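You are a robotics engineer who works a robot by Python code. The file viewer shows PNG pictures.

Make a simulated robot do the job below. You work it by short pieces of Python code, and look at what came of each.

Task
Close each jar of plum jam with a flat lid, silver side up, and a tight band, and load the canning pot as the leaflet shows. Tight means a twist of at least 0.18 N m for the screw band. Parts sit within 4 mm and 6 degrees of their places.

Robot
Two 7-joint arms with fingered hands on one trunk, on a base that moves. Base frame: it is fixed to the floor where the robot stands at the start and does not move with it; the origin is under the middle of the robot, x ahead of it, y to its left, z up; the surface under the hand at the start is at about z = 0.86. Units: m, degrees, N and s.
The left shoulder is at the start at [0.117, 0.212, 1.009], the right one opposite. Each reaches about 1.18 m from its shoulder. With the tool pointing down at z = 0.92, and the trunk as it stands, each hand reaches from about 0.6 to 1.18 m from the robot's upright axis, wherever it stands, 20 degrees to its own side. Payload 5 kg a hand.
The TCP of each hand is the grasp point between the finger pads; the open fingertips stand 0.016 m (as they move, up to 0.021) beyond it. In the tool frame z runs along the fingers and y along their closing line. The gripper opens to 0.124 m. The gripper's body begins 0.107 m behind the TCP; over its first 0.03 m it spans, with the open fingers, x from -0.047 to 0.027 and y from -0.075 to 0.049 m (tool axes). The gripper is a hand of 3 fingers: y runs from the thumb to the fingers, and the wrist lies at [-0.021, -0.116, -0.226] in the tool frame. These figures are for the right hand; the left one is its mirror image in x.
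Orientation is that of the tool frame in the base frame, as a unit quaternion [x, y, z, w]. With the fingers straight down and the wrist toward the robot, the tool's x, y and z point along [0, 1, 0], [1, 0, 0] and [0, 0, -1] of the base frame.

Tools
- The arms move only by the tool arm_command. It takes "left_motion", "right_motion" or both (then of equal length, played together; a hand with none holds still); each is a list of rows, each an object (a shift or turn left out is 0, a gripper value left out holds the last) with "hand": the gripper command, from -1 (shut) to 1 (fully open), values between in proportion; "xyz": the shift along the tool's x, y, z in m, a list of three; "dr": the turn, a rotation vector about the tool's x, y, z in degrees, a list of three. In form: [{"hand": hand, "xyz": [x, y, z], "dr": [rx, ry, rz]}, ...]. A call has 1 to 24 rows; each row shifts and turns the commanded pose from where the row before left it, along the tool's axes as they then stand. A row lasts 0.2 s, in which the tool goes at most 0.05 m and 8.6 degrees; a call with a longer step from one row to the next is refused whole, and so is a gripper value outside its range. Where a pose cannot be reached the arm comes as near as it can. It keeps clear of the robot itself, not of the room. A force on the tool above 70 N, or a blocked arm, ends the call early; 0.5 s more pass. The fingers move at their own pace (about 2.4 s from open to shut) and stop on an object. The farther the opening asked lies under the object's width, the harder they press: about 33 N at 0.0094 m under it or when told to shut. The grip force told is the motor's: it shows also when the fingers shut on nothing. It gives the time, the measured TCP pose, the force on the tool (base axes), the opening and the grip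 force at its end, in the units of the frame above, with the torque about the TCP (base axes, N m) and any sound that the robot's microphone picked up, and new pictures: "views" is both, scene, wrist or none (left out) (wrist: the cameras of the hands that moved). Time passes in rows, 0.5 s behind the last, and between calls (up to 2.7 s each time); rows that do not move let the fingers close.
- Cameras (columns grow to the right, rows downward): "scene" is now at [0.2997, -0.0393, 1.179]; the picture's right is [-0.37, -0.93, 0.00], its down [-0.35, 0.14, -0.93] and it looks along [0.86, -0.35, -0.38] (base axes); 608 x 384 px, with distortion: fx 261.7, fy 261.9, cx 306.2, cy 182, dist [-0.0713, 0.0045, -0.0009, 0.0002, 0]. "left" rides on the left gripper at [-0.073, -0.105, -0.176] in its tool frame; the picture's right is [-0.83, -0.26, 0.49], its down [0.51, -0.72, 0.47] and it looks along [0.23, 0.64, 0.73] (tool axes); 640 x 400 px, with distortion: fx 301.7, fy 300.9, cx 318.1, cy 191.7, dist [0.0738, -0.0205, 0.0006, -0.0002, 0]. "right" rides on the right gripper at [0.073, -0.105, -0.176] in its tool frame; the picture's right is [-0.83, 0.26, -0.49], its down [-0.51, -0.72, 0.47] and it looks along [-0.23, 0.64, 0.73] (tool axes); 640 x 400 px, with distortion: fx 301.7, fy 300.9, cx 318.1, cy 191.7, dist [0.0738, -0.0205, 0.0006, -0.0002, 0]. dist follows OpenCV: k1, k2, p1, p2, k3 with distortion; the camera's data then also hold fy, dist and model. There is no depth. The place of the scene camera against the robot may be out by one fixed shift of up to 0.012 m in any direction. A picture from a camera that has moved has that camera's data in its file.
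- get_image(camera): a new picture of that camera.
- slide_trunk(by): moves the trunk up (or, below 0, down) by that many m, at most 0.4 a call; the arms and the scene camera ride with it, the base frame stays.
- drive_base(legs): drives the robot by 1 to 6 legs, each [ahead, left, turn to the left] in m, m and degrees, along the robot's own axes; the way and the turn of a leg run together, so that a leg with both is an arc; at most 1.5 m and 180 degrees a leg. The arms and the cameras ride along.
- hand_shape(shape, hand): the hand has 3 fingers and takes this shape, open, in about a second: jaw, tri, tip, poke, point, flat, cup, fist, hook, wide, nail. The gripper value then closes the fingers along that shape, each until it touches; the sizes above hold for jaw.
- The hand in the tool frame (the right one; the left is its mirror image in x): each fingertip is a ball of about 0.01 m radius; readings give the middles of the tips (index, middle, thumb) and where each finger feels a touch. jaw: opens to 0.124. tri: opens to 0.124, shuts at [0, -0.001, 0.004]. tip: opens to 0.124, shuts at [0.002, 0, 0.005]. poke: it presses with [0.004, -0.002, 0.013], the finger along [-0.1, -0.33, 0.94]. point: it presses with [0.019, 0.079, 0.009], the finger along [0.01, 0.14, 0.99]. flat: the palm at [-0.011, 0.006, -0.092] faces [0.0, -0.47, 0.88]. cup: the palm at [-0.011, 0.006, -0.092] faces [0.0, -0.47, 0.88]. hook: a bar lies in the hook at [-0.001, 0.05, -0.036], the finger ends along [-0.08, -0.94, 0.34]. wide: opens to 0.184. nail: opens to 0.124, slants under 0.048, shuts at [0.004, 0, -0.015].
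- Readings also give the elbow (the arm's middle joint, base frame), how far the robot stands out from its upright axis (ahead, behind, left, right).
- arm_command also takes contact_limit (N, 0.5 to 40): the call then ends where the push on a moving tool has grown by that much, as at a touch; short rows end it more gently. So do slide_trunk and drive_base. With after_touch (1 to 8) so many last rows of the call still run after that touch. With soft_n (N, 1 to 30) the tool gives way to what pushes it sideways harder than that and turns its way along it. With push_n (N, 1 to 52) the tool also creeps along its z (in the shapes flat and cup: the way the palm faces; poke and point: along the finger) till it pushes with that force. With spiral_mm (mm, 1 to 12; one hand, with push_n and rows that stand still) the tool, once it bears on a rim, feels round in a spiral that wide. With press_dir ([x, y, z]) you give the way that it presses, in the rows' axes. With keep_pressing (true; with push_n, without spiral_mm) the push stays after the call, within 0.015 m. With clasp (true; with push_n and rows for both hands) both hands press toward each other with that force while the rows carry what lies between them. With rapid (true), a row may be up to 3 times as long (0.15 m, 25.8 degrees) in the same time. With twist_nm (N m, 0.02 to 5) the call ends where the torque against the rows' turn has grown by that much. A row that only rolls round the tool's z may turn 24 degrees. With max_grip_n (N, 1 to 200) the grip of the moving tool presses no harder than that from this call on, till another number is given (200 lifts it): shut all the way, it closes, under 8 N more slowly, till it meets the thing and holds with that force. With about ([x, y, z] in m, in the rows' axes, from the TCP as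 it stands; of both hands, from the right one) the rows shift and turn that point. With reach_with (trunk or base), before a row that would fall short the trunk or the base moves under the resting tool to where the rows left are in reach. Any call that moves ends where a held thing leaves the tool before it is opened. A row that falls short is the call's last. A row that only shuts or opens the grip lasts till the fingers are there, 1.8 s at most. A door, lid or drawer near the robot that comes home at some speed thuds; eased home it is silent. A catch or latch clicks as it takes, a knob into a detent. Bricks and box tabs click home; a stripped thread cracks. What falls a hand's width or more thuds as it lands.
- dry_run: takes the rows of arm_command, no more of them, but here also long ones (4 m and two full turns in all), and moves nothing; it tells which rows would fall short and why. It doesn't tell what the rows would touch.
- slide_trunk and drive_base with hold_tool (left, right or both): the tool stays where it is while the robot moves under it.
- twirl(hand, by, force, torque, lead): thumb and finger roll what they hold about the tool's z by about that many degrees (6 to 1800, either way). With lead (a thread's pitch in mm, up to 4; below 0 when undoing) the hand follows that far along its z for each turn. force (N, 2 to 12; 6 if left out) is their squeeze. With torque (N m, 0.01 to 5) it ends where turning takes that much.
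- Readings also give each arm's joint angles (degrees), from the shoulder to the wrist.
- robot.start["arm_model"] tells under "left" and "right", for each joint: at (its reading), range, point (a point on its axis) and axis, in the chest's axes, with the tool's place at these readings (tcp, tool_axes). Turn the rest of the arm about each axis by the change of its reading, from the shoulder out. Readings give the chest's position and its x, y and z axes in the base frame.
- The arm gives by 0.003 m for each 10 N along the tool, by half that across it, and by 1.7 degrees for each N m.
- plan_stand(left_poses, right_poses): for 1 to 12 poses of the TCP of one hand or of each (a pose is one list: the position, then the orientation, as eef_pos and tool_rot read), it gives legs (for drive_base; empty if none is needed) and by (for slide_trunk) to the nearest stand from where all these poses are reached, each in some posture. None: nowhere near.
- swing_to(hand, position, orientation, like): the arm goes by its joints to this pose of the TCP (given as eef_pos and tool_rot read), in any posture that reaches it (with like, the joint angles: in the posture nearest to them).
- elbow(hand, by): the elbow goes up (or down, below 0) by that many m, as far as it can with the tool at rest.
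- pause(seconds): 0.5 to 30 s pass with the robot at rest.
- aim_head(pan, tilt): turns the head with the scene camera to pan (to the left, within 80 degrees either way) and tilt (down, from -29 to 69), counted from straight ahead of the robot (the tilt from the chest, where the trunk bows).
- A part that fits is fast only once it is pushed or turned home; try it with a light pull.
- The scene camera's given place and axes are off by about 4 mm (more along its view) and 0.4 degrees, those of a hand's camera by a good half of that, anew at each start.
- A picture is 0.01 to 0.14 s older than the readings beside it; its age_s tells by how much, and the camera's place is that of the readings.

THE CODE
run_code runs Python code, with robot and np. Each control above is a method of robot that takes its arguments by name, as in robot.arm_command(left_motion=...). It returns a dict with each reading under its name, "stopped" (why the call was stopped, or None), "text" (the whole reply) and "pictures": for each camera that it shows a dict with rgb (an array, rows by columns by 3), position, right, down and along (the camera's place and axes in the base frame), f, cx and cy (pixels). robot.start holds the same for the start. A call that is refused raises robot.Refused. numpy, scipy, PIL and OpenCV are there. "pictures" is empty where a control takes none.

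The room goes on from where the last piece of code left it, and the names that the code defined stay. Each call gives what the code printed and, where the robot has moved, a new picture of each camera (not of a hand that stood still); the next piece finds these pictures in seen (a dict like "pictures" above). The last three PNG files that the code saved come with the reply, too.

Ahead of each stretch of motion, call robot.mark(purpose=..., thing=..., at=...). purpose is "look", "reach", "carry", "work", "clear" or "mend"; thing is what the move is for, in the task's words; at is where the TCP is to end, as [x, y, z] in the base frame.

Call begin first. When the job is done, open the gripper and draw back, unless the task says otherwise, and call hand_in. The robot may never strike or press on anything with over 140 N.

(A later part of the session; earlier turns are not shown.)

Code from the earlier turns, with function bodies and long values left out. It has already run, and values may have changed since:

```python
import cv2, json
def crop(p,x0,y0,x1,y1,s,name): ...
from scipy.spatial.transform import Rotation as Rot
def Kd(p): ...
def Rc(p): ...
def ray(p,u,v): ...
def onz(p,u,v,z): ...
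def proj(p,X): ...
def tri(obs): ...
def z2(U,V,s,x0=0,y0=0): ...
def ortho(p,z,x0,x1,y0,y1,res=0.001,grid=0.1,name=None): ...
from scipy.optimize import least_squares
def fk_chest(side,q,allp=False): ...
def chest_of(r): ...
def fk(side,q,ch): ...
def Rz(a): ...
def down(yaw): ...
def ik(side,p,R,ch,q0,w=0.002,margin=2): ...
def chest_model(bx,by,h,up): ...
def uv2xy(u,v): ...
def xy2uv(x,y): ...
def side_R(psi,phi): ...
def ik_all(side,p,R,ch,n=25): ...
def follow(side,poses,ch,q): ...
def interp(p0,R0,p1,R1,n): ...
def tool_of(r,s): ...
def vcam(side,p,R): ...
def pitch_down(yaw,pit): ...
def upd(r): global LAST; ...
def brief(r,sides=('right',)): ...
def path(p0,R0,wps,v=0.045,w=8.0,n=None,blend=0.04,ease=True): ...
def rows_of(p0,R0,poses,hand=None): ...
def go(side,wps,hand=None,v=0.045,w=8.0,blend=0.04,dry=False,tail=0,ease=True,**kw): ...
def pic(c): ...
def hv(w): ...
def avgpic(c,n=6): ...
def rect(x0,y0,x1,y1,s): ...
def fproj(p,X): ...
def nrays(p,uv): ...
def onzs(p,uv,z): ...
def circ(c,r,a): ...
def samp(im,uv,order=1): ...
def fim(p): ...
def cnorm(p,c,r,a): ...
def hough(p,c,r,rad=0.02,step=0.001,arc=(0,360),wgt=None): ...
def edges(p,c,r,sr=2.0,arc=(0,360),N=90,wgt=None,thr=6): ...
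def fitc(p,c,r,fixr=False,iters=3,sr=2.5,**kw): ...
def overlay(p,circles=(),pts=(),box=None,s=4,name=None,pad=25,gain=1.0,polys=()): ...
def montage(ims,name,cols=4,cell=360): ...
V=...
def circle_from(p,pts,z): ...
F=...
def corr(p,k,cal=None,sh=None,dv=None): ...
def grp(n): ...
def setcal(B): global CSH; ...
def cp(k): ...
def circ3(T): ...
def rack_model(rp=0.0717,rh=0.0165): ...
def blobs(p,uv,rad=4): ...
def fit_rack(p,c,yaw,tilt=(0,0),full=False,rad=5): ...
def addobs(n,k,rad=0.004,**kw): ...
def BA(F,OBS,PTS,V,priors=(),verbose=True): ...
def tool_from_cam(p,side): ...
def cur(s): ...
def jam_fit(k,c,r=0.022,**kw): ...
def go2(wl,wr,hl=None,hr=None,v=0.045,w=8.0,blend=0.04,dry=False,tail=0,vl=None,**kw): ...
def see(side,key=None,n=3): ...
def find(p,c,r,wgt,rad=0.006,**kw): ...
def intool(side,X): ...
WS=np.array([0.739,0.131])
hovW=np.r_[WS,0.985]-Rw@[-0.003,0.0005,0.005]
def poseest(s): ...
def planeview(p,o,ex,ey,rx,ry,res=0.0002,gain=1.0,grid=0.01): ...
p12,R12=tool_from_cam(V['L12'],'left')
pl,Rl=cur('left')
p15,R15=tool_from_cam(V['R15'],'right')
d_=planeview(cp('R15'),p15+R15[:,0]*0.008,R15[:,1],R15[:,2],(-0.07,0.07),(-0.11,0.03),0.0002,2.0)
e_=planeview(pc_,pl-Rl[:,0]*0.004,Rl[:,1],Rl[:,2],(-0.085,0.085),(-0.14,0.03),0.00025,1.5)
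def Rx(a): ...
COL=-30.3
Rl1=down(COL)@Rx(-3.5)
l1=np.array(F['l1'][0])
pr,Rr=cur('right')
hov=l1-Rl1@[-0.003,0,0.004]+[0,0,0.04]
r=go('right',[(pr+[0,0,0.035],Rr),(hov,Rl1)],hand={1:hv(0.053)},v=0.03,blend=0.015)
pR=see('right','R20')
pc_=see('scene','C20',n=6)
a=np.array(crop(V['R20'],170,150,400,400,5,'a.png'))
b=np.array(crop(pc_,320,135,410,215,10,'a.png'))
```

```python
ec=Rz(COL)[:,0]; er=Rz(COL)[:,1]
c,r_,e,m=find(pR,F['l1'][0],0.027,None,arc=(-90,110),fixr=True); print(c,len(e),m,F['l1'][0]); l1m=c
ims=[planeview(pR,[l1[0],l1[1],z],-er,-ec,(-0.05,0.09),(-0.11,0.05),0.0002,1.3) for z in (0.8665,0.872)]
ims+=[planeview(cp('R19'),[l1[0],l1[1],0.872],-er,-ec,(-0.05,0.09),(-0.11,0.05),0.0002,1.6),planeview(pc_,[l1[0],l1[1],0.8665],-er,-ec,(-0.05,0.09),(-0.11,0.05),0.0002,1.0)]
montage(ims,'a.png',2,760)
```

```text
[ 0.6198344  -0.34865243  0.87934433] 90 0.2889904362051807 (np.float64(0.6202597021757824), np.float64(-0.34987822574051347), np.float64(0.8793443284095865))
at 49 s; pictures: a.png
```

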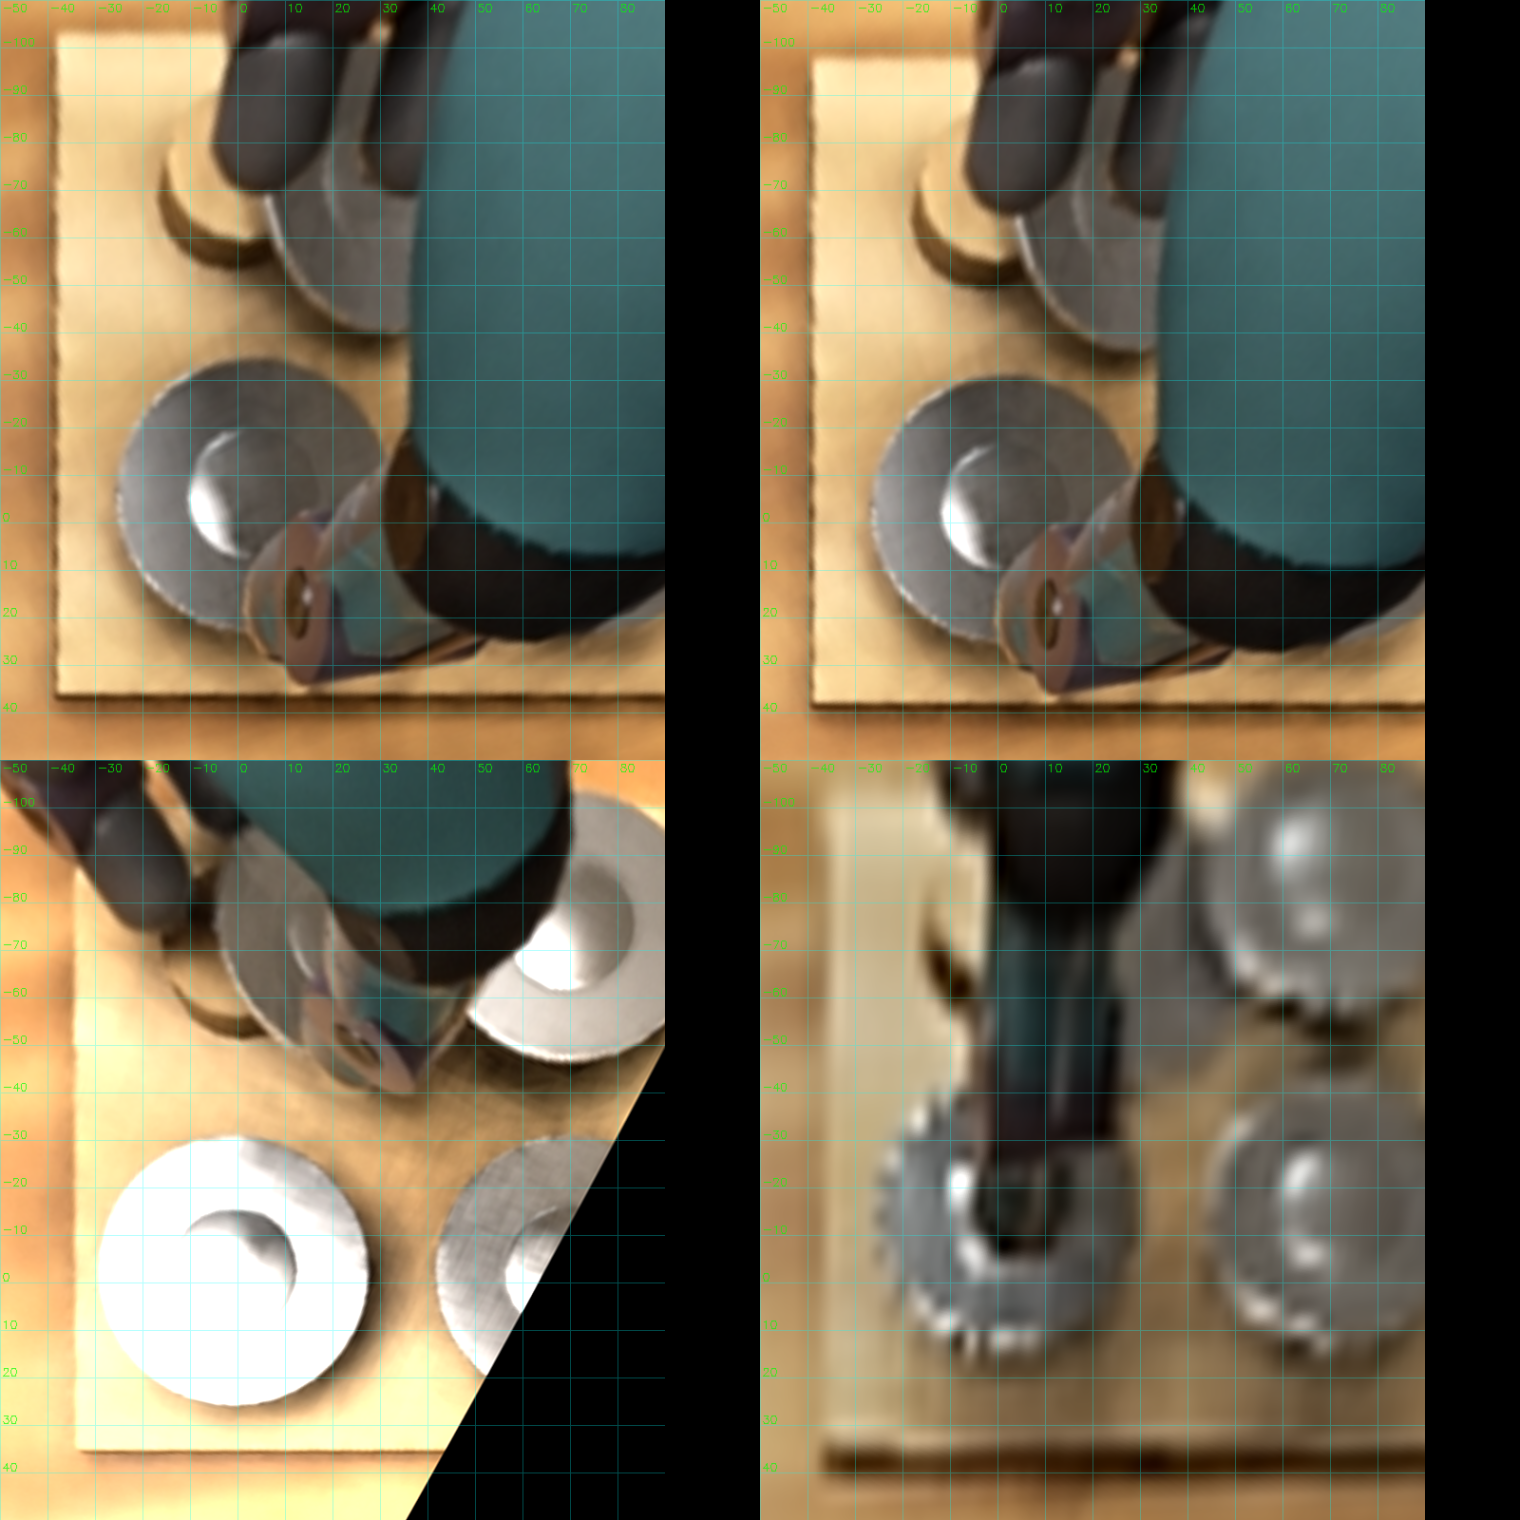

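```python
Rl1=down(COL+8)@Rx(-3.0); lid=np.array([0.6201,-0.3490,0.878]); pr,Rr=cur('right')
gR=lid-Rl1@[-0.003,0.0015,0.002]
robot.mark(purpose="reach", thing="flat lid", at=gR.tolist())
r=go('right',[(gR+[0,0,0.026],Rl1),(gR+[0,0,0.017],Rl1)],hand=hv(0.056),v=0.012,w=5,blend=0.003); brief(r); print(gR,cur('right')[0])
pR=see('right','R21')
c,r_,e,m=find(pR,F['l1'][0],0.027,None,arc=(-20,140),fixr=True); print(c,len(e),m); 
pr,Rr=cur('right'); print('lid in tool after descent',Rr.T@(np.array([c[0],c[1],0.878])-np.array([pr[0],pr[1],gR[2]])))
overlay(pR,[(c,0.027)],e,s=7,pad=30,name='a.png',gain=1.4);
```

```text
t 50.6 stopped: None
  right [ 0.6182 -0.3451  0.8965] yaw -22.3 tilt 2.7 F [0.2, -0.7, 0.0] T [0.01, 0.04, 0.02] w 0.0543 gf 0.0
     tips [[0.0091, 0.0366, 0.0048], [-0.0166, 0.0377, 0.0048], [-0.0009, -0.0388, 0.0037]] q [94.8, 76.0, -65.9, 134.6, -135.7, 85.3, -100.0] elb [0.2237, -0.6695, 1.1011]
  | left_touch: [[-0.0079, 0.0279, 0.0021], [0.015, 0.0279, 0.005], [-0.0002, -0.0301, 0.0042]]
  | right joints allow a turn about the tool's z of: [290.0, -50.0]
[ 0.61975561 -0.34561625  0.87991876] [ 0.61871339 -0.34527651  0.89633053]
[ 0.61944477 -0.34910517  0.87934433] 71 0.18648232873637144
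lid in tool after descent [-0.00326233  0.00202493  0.00203275]
at 51 s; pictures: scene, right, a.png
```

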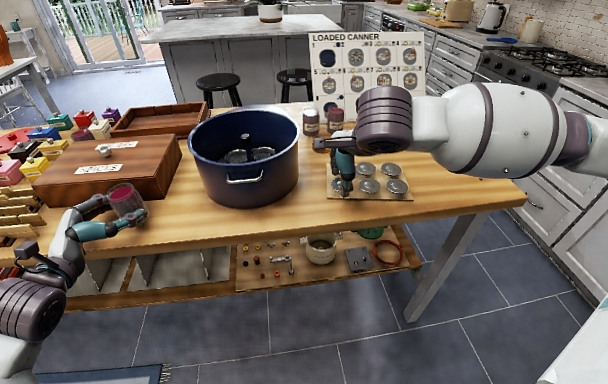

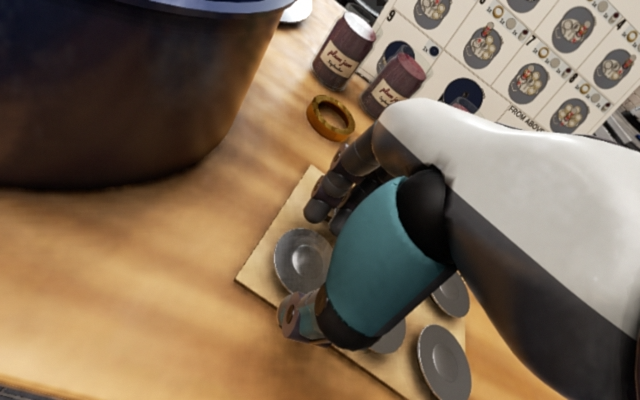

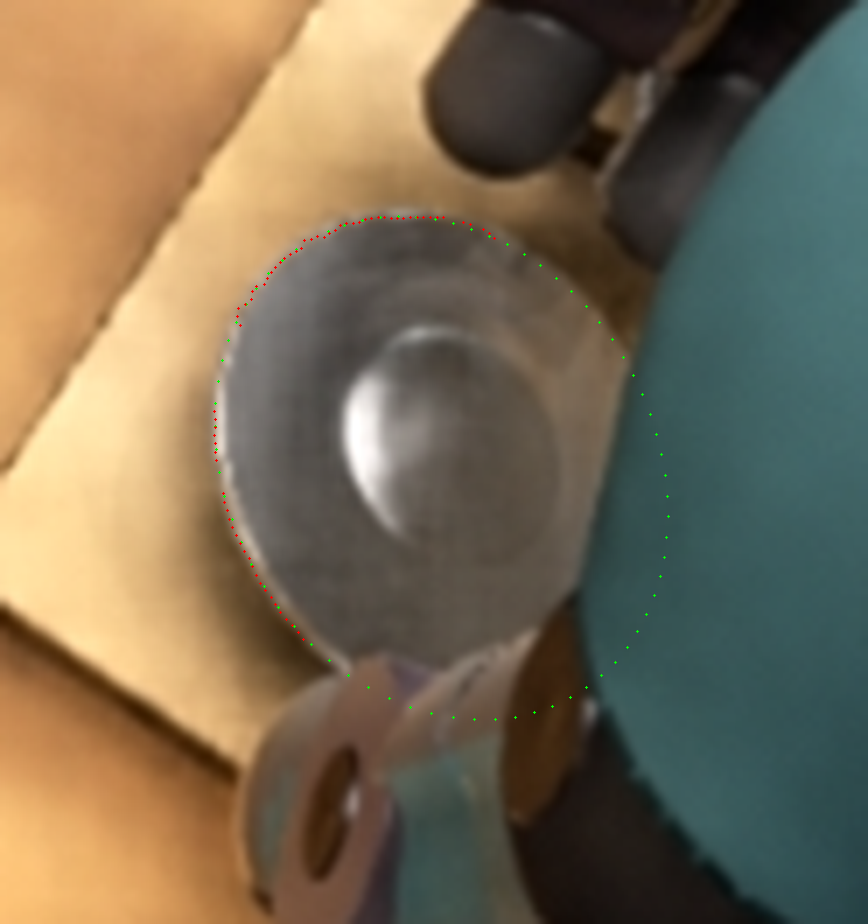

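```python
pr,Rr=cur('right'); t=pr.copy(); t[2]=0.876
r=go('right',[(t,Rr@Rx(-0.3))],v=0.004,ease=False,contact_limit=2); brief(r); print(cur('right')[0])
if r['stopped'] and cur('right')[0][2]<0.8835:
    r=upd(robot.arm_command(right_motion=[{'hand':hv(0.042)},{},{}],max_grip_n=2)); brief(r); print(cur('right')[0])
crop(see('right','R22'),250,190,370,330,6,'a.png');
```

```text
STOPPED stopped in row 6 (right hand): the force on the tool changed by as much as was asked; the commanded pose now lies on the row's line, as far along as the tool got
t 52.4 stopped: stopped in row 6 (right hand): the force on the tool changed by as much as was asked; the commanded pose now lies on the row's line, as far along as the tool got
  right [ 0.6169 -0.3464  0.8809] yaw -22.3 tilt 2.8 F [0.1, 0.4, 0.7] T [-0.03, -0.01, 0.01] w 0.0545 gf 0.0
     tips [[0.0091, 0.0366, 0.0048], [-0.0152, 0.0371, 0.0054], [-0.0009, -0.0388, 0.0037]] q [93.1, 76.0, -66.5, 134.5, -137.8, 84.0, -99.2] elb [0.2224, -0.6654, 1.0942]
  | left_touch: [[-0.0081, 0.0267, 0.0024], [0.0148, 0.0289, 0.0054], [0.0006, -0.0298, 0.0022]]
  | right_touch: [[0.0137, 0.0399, 0.0168], -, -]
  | right joints allow a turn about the tool's z of: [290.0, -50.0]
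  | stopped in row 6 (right hand): the force on the tool changed by as much as was asked; the commanded pose now lies on the row's line, as far along as the tool got
[ 0.61913212 -0.34589038  0.88070457]
t 53.5 stopped: None
  right [ 0.6168 -0.3464  0.8808] yaw -22.3 tilt 2.7 F [0.3, 0.2, 1.1] T [0.01, 0.01, 0.0] w 0.049 gf 1.7
     tips [[0.0095, 0.0331, 0.0051], [-0.016, 0.034, 0.0042], [0.0004, -0.0349, 0.0042]] q [93.2, 76.0, -66.5, 134.4, -137.6, 84.1, -99.2] elb [0.2224, -0.6654, 1.0942]
  | left_mean force: [-0.52, -0.02, 0.17]
  | left_touch: [[-0.0075, 0.0273, 0.0012], [0.0157, 0.0276, 0.0057], [0.0003, -0.0299, 0.0035]]
  | right_mean force: [0.08, 0.0, 1.17]
  | right_touch: [[0.0052, 0.0256, 0.0029], [-0.0145, 0.0309, 0.0043], [0.0001, -0.0282, 0.0043]]
  | right joints allow a turn about the tool's z of: [290.0, -50.0]
[ 0.61911651 -0.34585643  0.88064011]
at 54 s; pictures: scene, right, a.png
```

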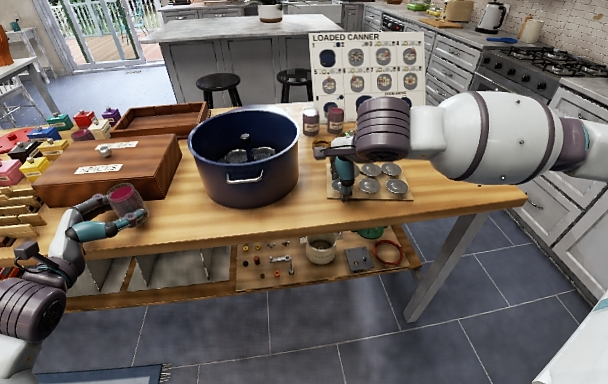

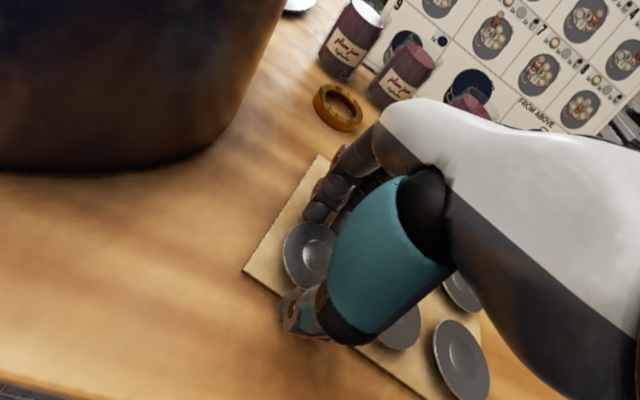

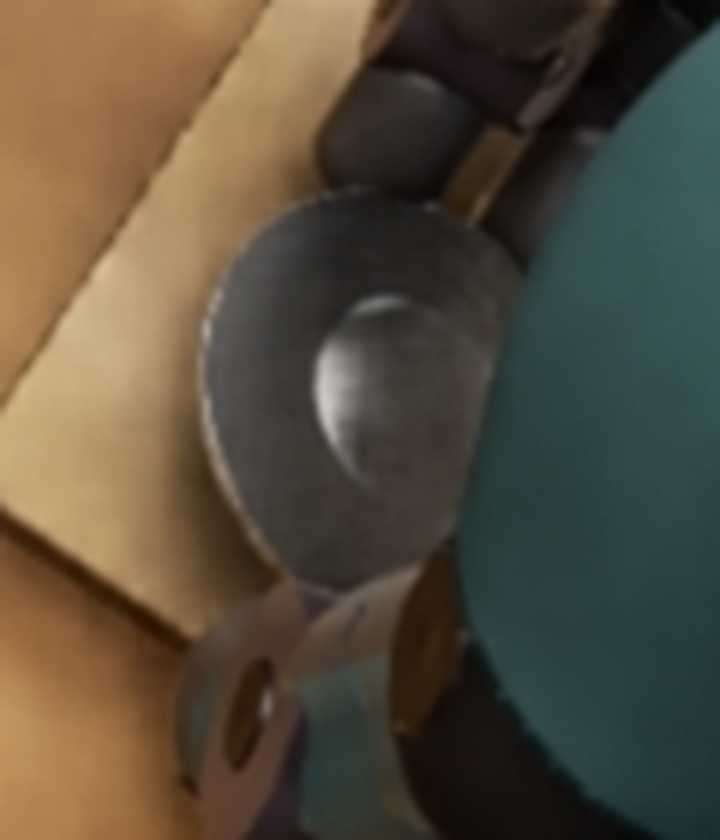

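```python
robot.mark(purpose="carry", thing="flat lid", at=hovW.tolist())
pr,Rr=cur('right'); up_=Rr.T@[0,0,1]
r=upd(robot.arm_command(right_motion=[{'xyz':(up_*d_).tolist()} for d_ in (0.003,0.006,0.007)])); brief(r)
crop(see('right','R23'),250,190,370,330,6,'a.png');
```

```text
t 54.5 stopped: None
  right [ 0.6167 -0.3469  0.8956] yaw -22.3 tilt 2.7 F [-0.2, 0.2, -0.4] T [-0.02, -0.01, -0.05] w 0.049 gf 2.1
     tips [[0.0095, 0.0331, 0.0051], [-0.016, 0.034, 0.0042], [0.0004, -0.0349, 0.0042]] q [94.2, 76.2, -65.4, 134.7, -135.8, 85.1, -100.1] elb [0.2181, -0.6703, 1.1003]
  | left_touch: [[-0.0077, 0.0271, 0.0022], [0.0144, 0.0278, 0.0056], [-0.0004, -0.0302, 0.0024]]
  | right_touch: [[0.0047, 0.026, 0.0028], [-0.0128, 0.0248, 0.0024], [0.0015, -0.0262, 0.0009]]
  | right joints allow a turn about the tool's z of: [290.0, -50.0]
at 55 s; pictures: scene, right, a.png
```

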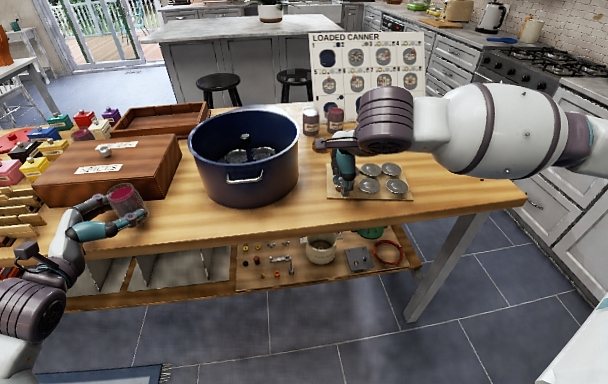

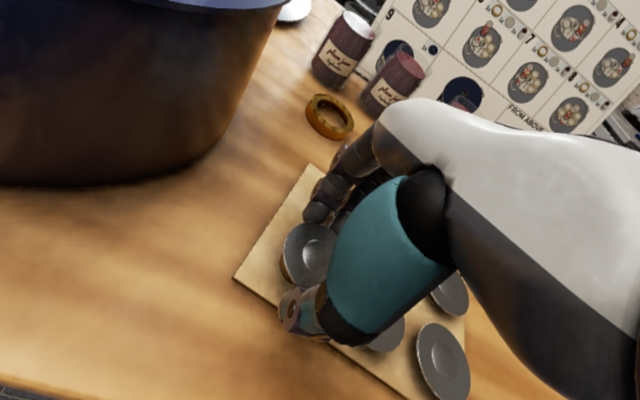

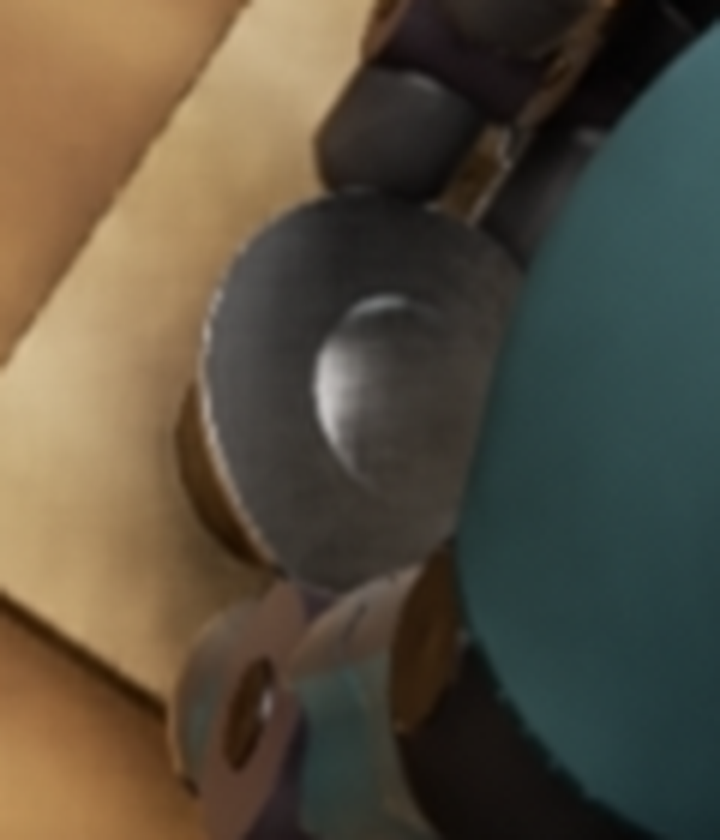

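```python
LIDT=np.array([-0.003,0.0005,0.002])
pl,Rl=cur('left'); pr,Rr=cur('right'); Rw=Rz(25)@Rr
c,r_,e,m=find(see('left'),(0.7615,0.1185,0.9363),0.0242,(-1,0,-0.5)); print('jam',c)
tl=pl+np.r_[WS-c[:2],0]
hovW=np.r_[WS,0.980]-Rw@LIDT
robot.mark(purpose="carry", thing="flat lid (right hand); the left hand draws the jar clear of the spice box", at=hovW.tolist())
r=go2([(tl,Rl)],[(pr+[-0.005,0.01,0.14],Rr),(np.array([0.655,-0.17,1.055]),Rz(10)@Rr),(hovW+[-0.01,-0.06,0.06],Rz(22)@Rr),(hovW,Rw)],v=0.04,blend=0.04); brief(r,('right','left')); print(hovW,cur('right')[0],tl,cur('left')[0])
pR=see('right','R24'); pL=see('left','L24')
if not r['stopped']:
    c,r_,e,m=find(pL,(*WS,0.9363),0.0242,(-1,0,-0.5)); print('jam',c,intool('left',[c[0],c[1],0.895]),r_,len(e),m)
    pr,Rr=cur('right'); lc=pr+Rr@LIDT
    a=overlay(pR,[(c,0.0242),(lc,0.027),((c[0],c[1],0.9435),0.0265)],s=6,pad=30); b=overlay(pL,[(c,0.0242),(lc,0.027),((c[0],c[1],0.9435),0.0265)],s=6,pad=30); montage([a,b],'a.png',2,760)
```

```text
jam [0.7601283  0.11911207 0.9363    ]
t 58.4 stopped: None
  right [0.7434 0.1342 0.9827] yaw 2.7 tilt 2.9 F [0.3, -0.7, 0.2] T [-0.03, 0.02, 0.04] w 0.049 gf 1.4
     tips [[0.0095, 0.0331, 0.0051], [-0.016, 0.034, 0.0042], [-0.0006, -0.0348, 0.0033]] q [117.8, 17.6, -79.3, 104.3, -131.7, 93.7, -101.8] elb [0.5511, -0.3225, 1.1254]
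  left [0.742  0.1309 0.8951] yaw 26.7 tilt 76.9 F [1.2, -0.4, 2.0] T [0.02, -0.05, -0.03] w 0.0525 gf 7.9
     tips [[-0.0085, 0.0339, 0.0051], [0.0146, 0.0356, 0.0053], [-0.0006, -0.0385, 0.0038]] q [40.9, 36.4, -16.3, 121.6, -152.3, 34.5, -85.6] elb [0.177, 0.4871, 0.7746]
  | left_touch: [[-0.0085, 0.0282, 0.0014], [0.0157, 0.0278, 0.0049], [-0.0003, -0.0296, 0.0032]]
  | right_touch: [[0.0047, 0.026, 0.0019], [-0.012, 0.0251, 0.0028], [0.0001, -0.0256, 0.0004]]
  | left joints allow a turn about the tool's z of: [140.0, -330.0]
  | right joints allow a turn about the tool's z of: [310.0, -60.0]
[0.73825983 0.13397337 0.981965  ] [0.74324988 0.1334937  0.98347905] [0.74062048 0.13197086 0.89541908] [0.74359522 0.13146455 0.89380264]
jam [0.73975104 0.13188987 0.9363    ] [-0.00069552 -0.00323842 -0.00232834] 0.02368730140953125 90 0.23372162076003636
at 58 s; pictures: scene, right, left, a.png
```

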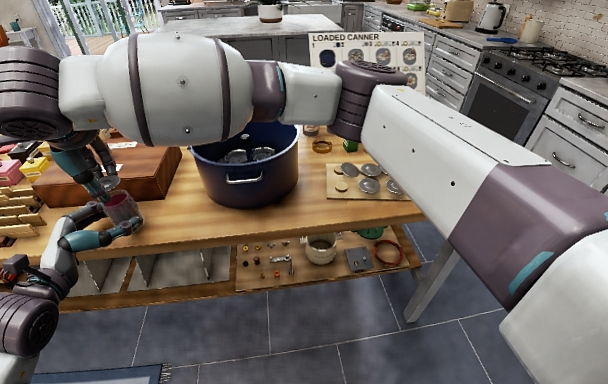

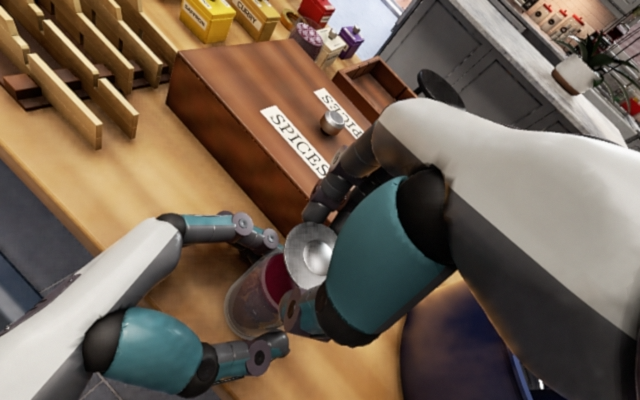

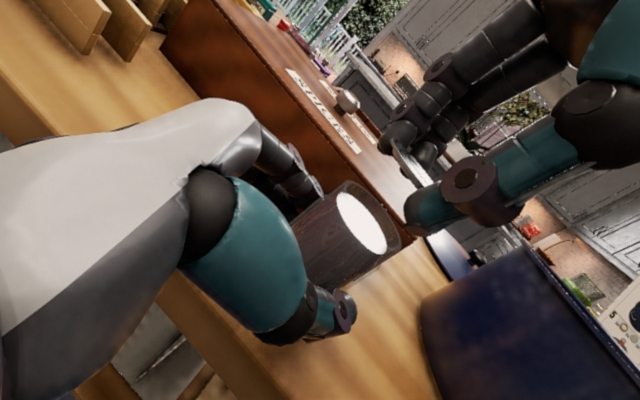

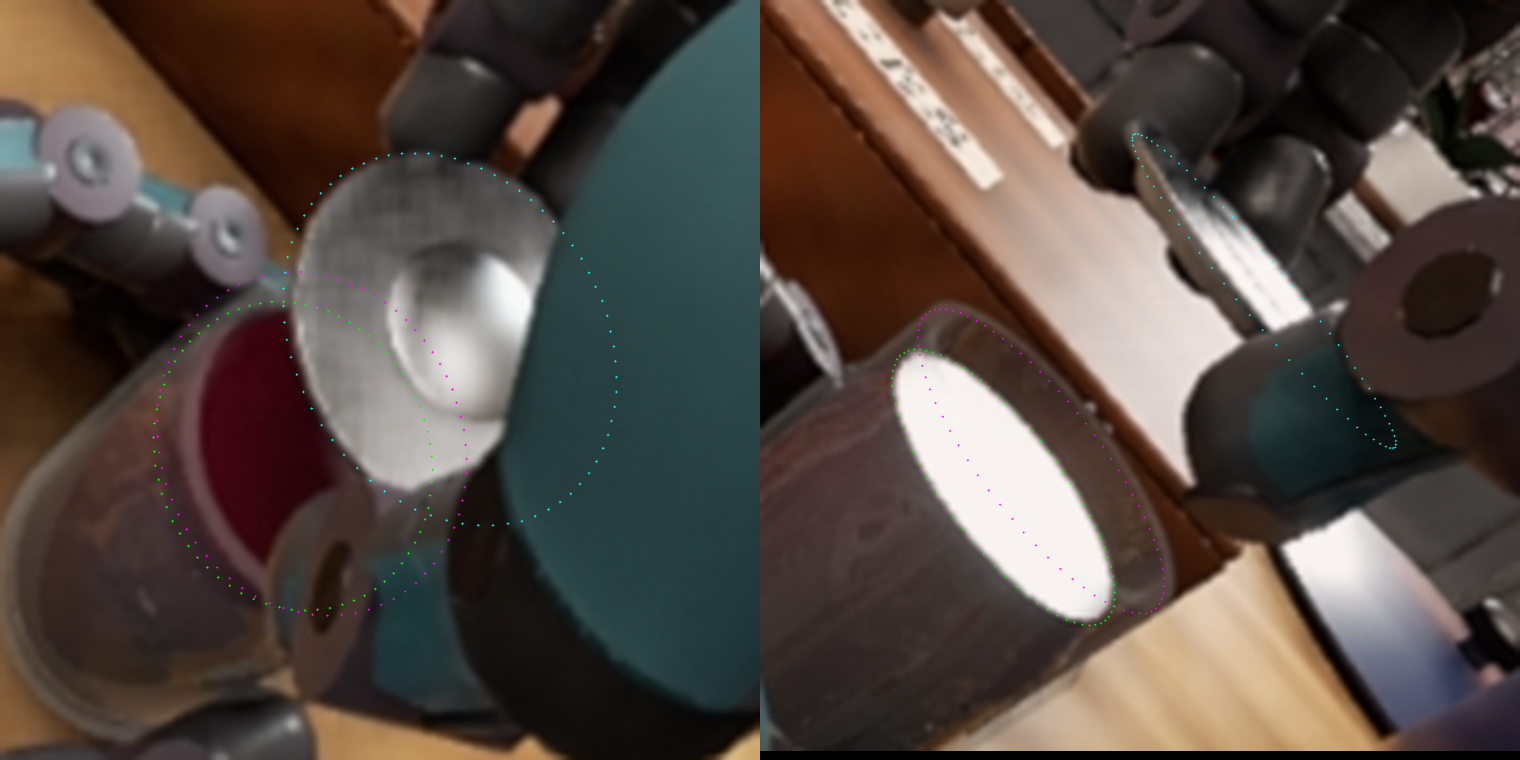

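```python
def fitmulti(views,c,r,free=(0,1),iters=3,sr=3.0):
    """views: list of (p,kw). circle level; free indices into (x,y,z,r)"""
    x=np.array([*c,r],float); free=list(free)
    for it in range(iters):
        E=[edges(p,x[:3],x[3],sr=sr if it==0 else 2.0,**kw) for p,kw in views]
        def f(y):
            z=x.copy(); z[free]=y; out=[]
            for (p,kw),e in zip(views,E):
                a=np.linspace(0,2*np.pi,240,endpoint=False); uv,n=cnorm(p,z[:3],z[3],a); k=np.linalg.norm(e[:,None]-uv[None],axis=2).argmin(1); out.append(((e-uv[k])*n[k]).sum(1))
            return np.concatenate(out)
        s=least_squares(f,x[free],loss='cauchy',f_scale=0.4,x_scale=1e-3,diff_step=None); x[free]=s.x
    return x,E,float(np.median(np.abs(s.fun)))
pr,Rr=cur('right')
xl,El,m=fitmulti([(pR,dict(arc=(-10,150),wgt=(-1,-1,-1)))],lc+[0,0,0.001],0.027); print('lid',xl,m,intool('right',xl[:3]))
xj,Ej,m=fitmulti([(pR,dict(arc=(50,175),wgt=(-0.5,1,0)))],(0.7415,0.129,0.9363),0.024); print('jam R',xj,m)
xi,Ei,m=fitmulti([(pR,dict(arc=(50,175),wgt=(1,1,1)))],(0.7415,0.129,0.9435),0.024); print('inner rim R',xi,m)
xb,Eb,m=fitmulti([(pR,dict(arc=(50,175),wgt=(-0.5,1,0))),(pL,dict(wgt=(-1,0,-0.5)))],xj[:3],0.024,free=(0,1,2)); print('jam both',xb,m)
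a=overlay(pR,[(xj[:3],0.024),(xl[:3],0.027),(xi[:3],0.024)],np.r_[El[0],Ej[0],Ei[0]],s=10,box=(235,215,335,335),gain=1.6)
b=overlay(pL,[(xb[:3],0.024),(xl[:3],0.027),((*xb[:2],0.9435),0.0265),((*xb[:2],0.9435),0.024)],s=8,box=(320,130,450,270),gain=1.8); montage([a,b],'a.png',2,780)
```

```text
lid [0.74403061 0.12953368 0.98252311 0.027     ] 0.1319757009168938 [-0.00398869  0.00053203  0.00100617]
jam R [0.74458359 0.12649443 0.9363     0.024     ] 0.11939648822116797
inner rim R [0.74124648 0.12822218 0.9435     0.024     ] 0.10783520188839794
jam both [0.74618056 0.12592426 0.93320777 0.024     ] 0.27203254482899036
at 58 s; pictures: a.png
```

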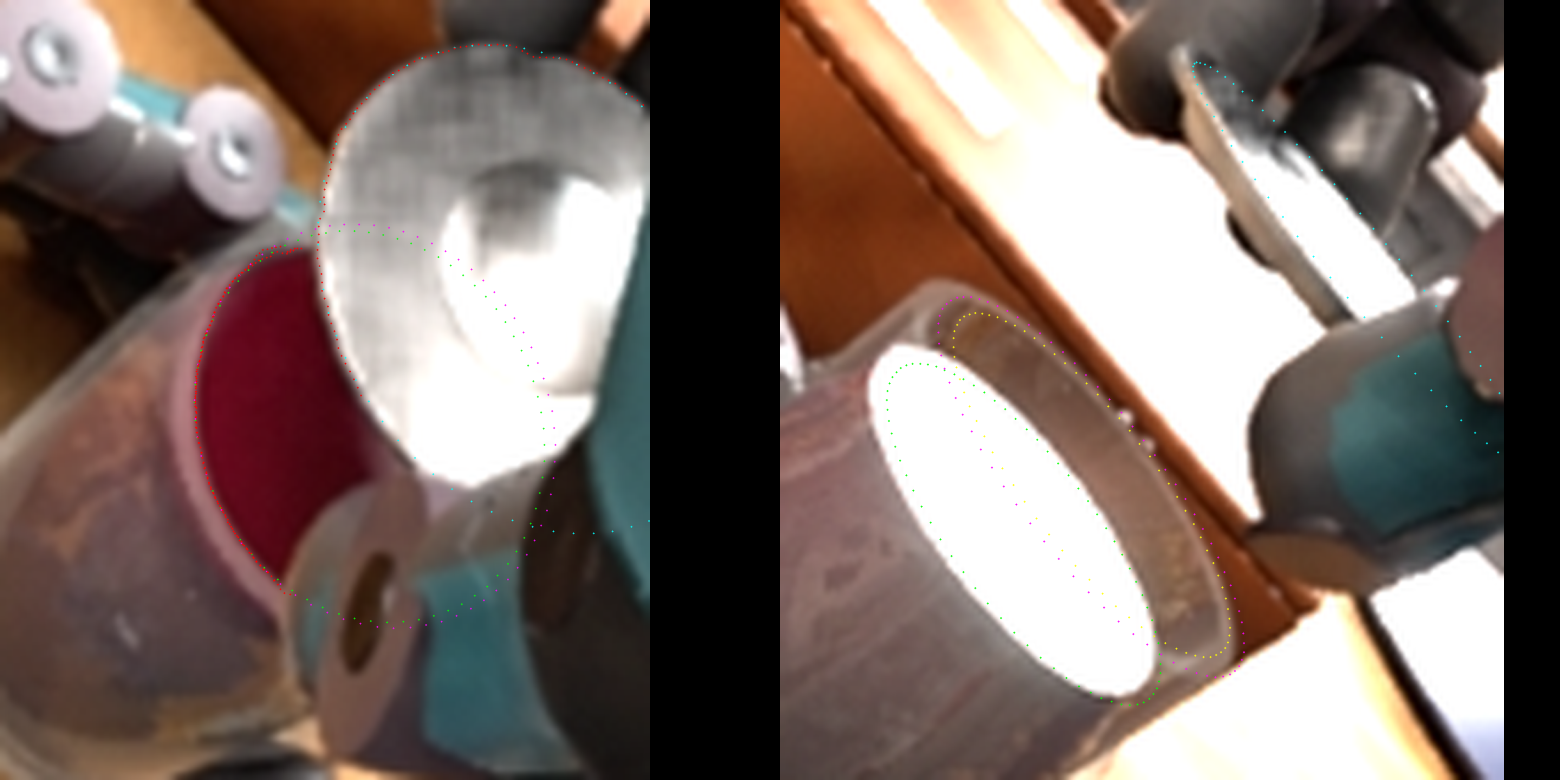

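```python
LIDT=intool('right',xl[:3]); JW=np.array([0.7412,0.1287]); pr,Rr=cur('right')
t=np.r_[JW,0.9445]-Rr@LIDT
robot.mark(purpose="carry", thing="flat lid", at=t.tolist())
r=go('right',[(t+[0,0,0.02],Rr),(t+[0,0,0.008],Rr)],v=0.012,blend=0.004); brief(r,('right',))
pR=see('right','R25'); pL=see('left','L25'); pr,Rr=cur('right')
xl,El,m=fitmulti([(pR,dict(arc=(-10,150),wgt=(-1,-1,-1)))],pr+Rr@LIDT,0.027); print('lid',xl,m,intool('right',xl[:3]))
a=overlay(pR,[((*JW,0.9363),0.024),(xl[:3],0.027),((*JW,0.9435),0.0265),((*JW,0.862),0.029)],s=9,box=(235,205,355,335),gain=1.6)
b=overlay(pL,[((*JW,0.9353),0.024),(xl[:3],0.027),((*JW,0.9435),0.0265)],s=8,box=(310,140,440,280),gain=1.8); montage([a,b],'a.png',2,780)
```

```text
t 59.6 stopped: None
  right [0.7372 0.1338 0.9529] yaw 2.8 tilt 3.0 F [0.9, 0.2, 2.4] T [0.01, -0.07, 0.03] w 0.0488 gf 1.7
     tips [[0.0095, 0.0331, 0.0051], [-0.016, 0.034, 0.0042], [-0.0006, -0.0348, 0.0033]] q [116.0, 18.3, -80.9, 105.6, -133.9, 92.5, -100.3] elb [0.5483, -0.3289, 1.1108]
  | left_touch: [[-0.0068, 0.0284, 0.0028], [0.0149, 0.0279, 0.0051], [0.0003, -0.03, 0.0045]]
  | right_touch: [[0.0055, 0.0266, 0.0076], [-0.0123, 0.0256, 0.0068], [0.0005, -0.0268, -0.0005]]
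  | right joints allow a turn about the tool's z of: [300.0, -60.0]
lid [0.73923119 0.12791071 0.95193913 0.027     ] 0.23682328879311737 [-0.00421356  0.00093457  0.00102781]
at 60 s; pictures: scene, right, a.png
```

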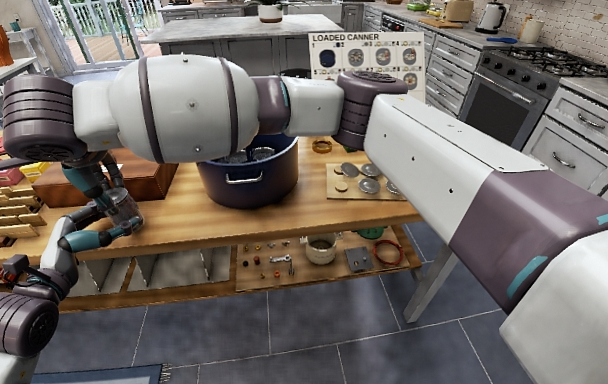

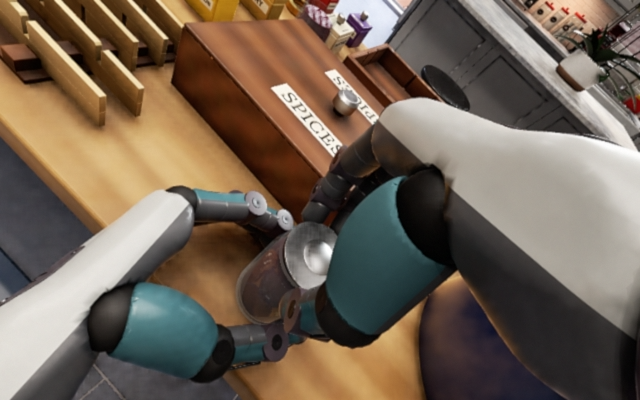

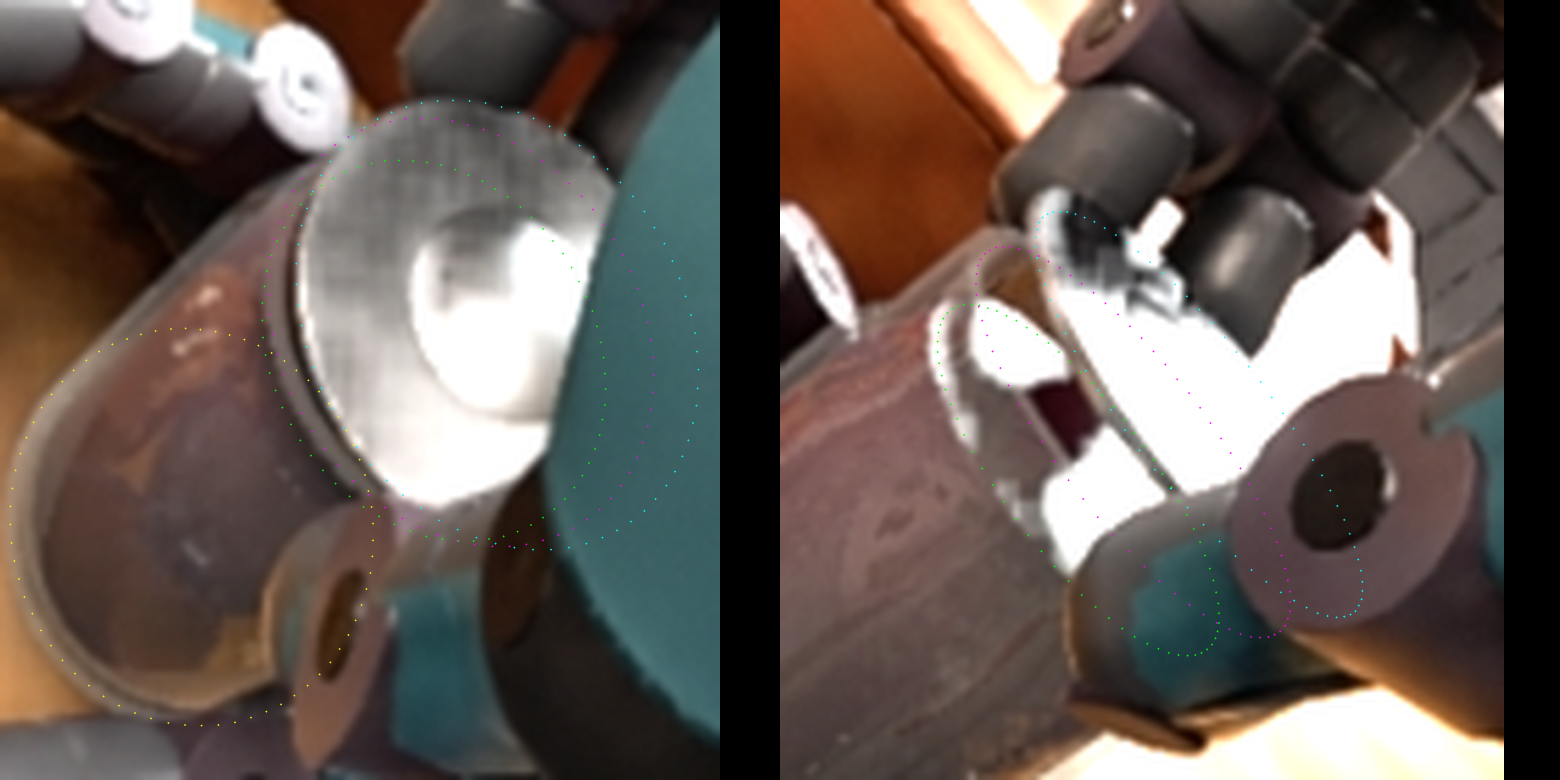

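```python
pr,Rr=cur('right'); t1=pr+[0.0022,0.0008,0]; t2=t1+[0,0,-0.008]
r=go('right',[(t1,Rr),(t2,Rr)],v=0.0025,blend=0,ease=False,contact_limit=2); brief(r,('right',))
pR=see('right','R26'); pL=see('left','L26'); pr,Rr=cur('right')
xl,El,m=fitmulti([(pR,dict(arc=(-10,150),wgt=(-1,-1,-1)))],pr+Rr@LIDT,0.027); print('lid',xl,m,intool('right',xl[:3]))
a=overlay(pR,[((*JW,0.9363),0.024),(xl[:3],0.027),((*JW,0.9435),0.0265),((*JW,0.862),0.029)],s=9,box=(235,205,355,335),gain=1.3)
b=overlay(pL,[((*JW,0.9353),0.024),(xl[:3],0.027),((*JW,0.9435),0.0265)],s=8,box=(310,140,440,280),gain=1.2); montage([a,b],'a.png',2,780)
```

```text
STOPPED stopped in row 5 (right hand): the force on the tool changed by as much as was asked; the commanded pose now lies on the row's line, as far along as the tool got
t 61.4 stopped: stopped in row 5 (right hand): the force on the tool changed by as much as was asked; the commanded pose now lies on the row's line, as far along as the tool got
  right [0.7393 0.1351 0.9467] yaw 2.8 tilt 2.9 F [-0.1, -0.1, 1.5] T [-0.03, -0.01, -0.02] w 0.0488 gf 1.7
     tips [[0.0095, 0.0331, 0.0051], [-0.016, 0.034, 0.0042], [-0.0006, -0.0348, 0.0033]] q [115.7, 18.1, -81.3, 105.1, -134.3, 92.1, -100.3] elb [0.5509, -0.3262, 1.1068]
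  | left_touch: [[-0.0067, 0.0267, 0.003], [0.015, 0.0287, 0.0041], [-0.0006, -0.0301, 0.0041]]
  | right_touch: [[0.0061, 0.0256, 0.0028], [-0.0116, 0.0258, 0.0046], [0.0007, -0.0261, 0.0027]]
  | right joints allow a turn about the tool's z of: [300.0, -60.0]
  | stopped in row 5 (right hand): the force on the tool changed by as much as was asked; the commanded pose now lies on the row's line, as far along as the tool got
lid [0.74105383 0.12983069 0.94548752 0.027     ] 0.24693011901146544 [-0.0044747   0.00070837  0.00101681]
at 61 s; pictures: scene, right, a.png
```

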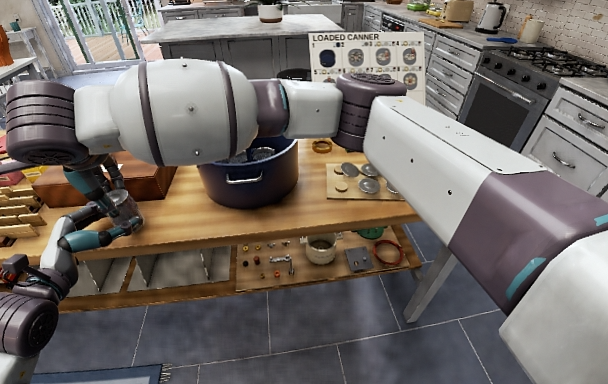

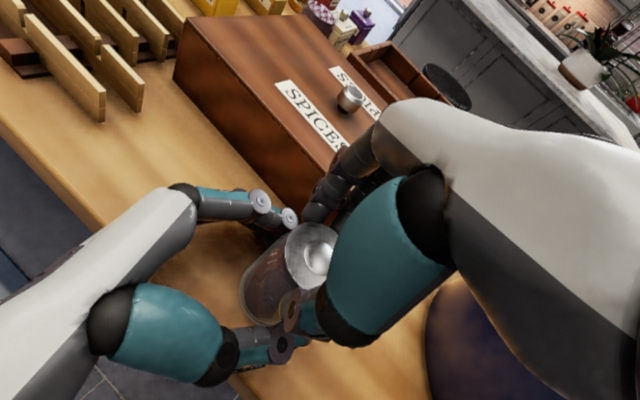

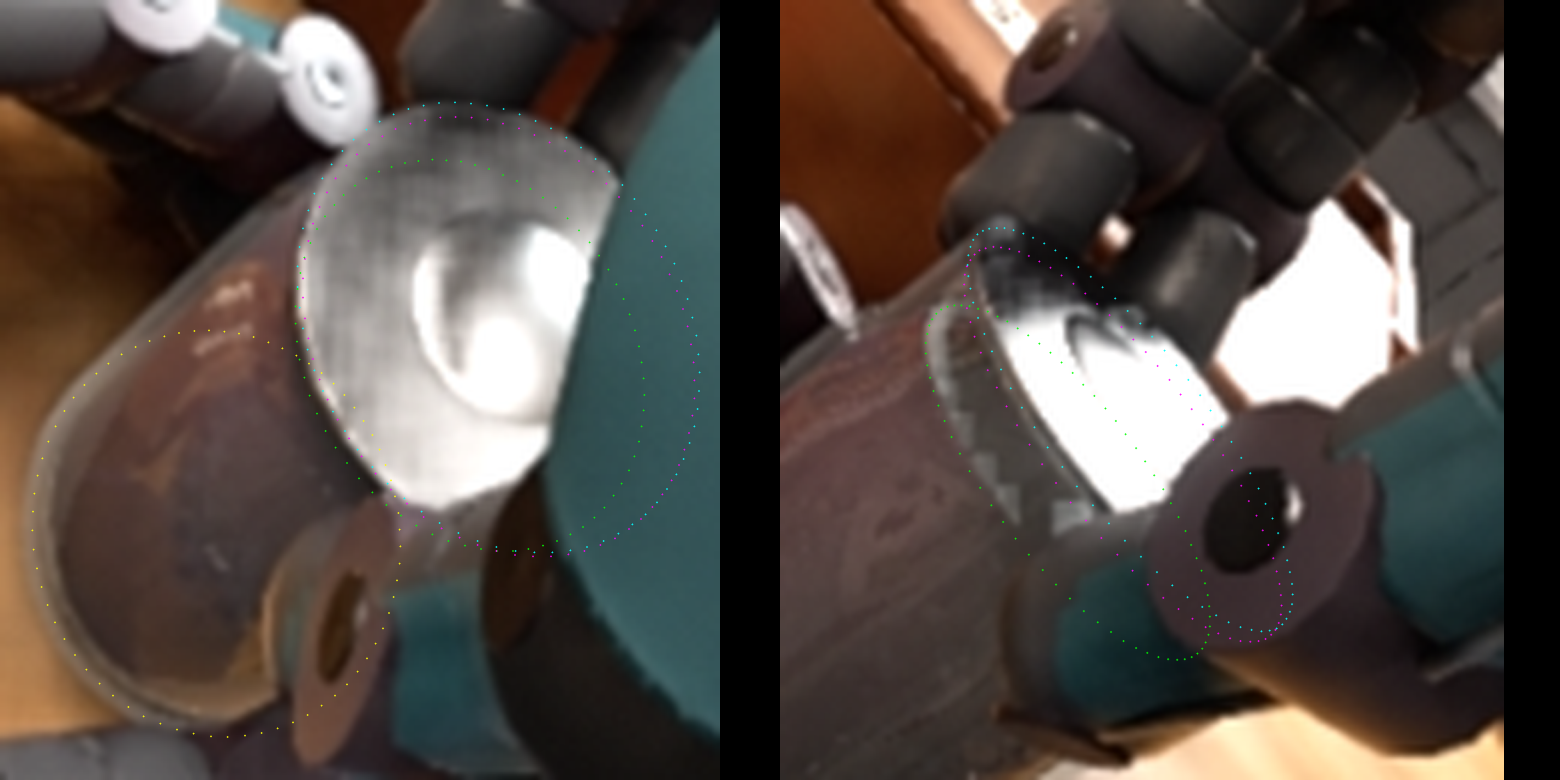

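```python
ims=[]
for k,n_ in (('R6','b3'),('R22','b1'),('R13','b2'),('R7','b5')):
    p=cp(k)
    if n_=='b2':
        c=onz(p,463,338,0.873); c,r_,e,m=find(p,c,0.0215,None,rad=0.01); F['b2']=(tuple(c),0.0216,None); print('b2',c,r_,m)
    else: c,r_,e,m=find(p,F[n_][0],0.0215,None,rad=0.004); print(n_,c,r_,m)
    ims.append(overlay(p,[(c,0.0215),((c[0],c[1],0.873),0.031),((c[0],c[1],0.861),0.031)],s=10,pad=8,gain=1.5))
montage(ims,'a.png',2,760)
```

```text
b3 [ 0.74788249 -0.65722615  0.87294376] 0.02129640657841114 0.28707171921133967
b1 [ 0.80860316 -0.40431864  0.87294376] 0.021078296218962362 0.5488051083056243
b2 [ 0.72882872 -0.54052588  0.873     ] 0.020820199741561282 0.3279281796124377
b5 [ 0.6973614  -0.72804215  0.87294376] 0.02143551688441528 0.2810896107467414
at 61 s; pictures: a.png
```

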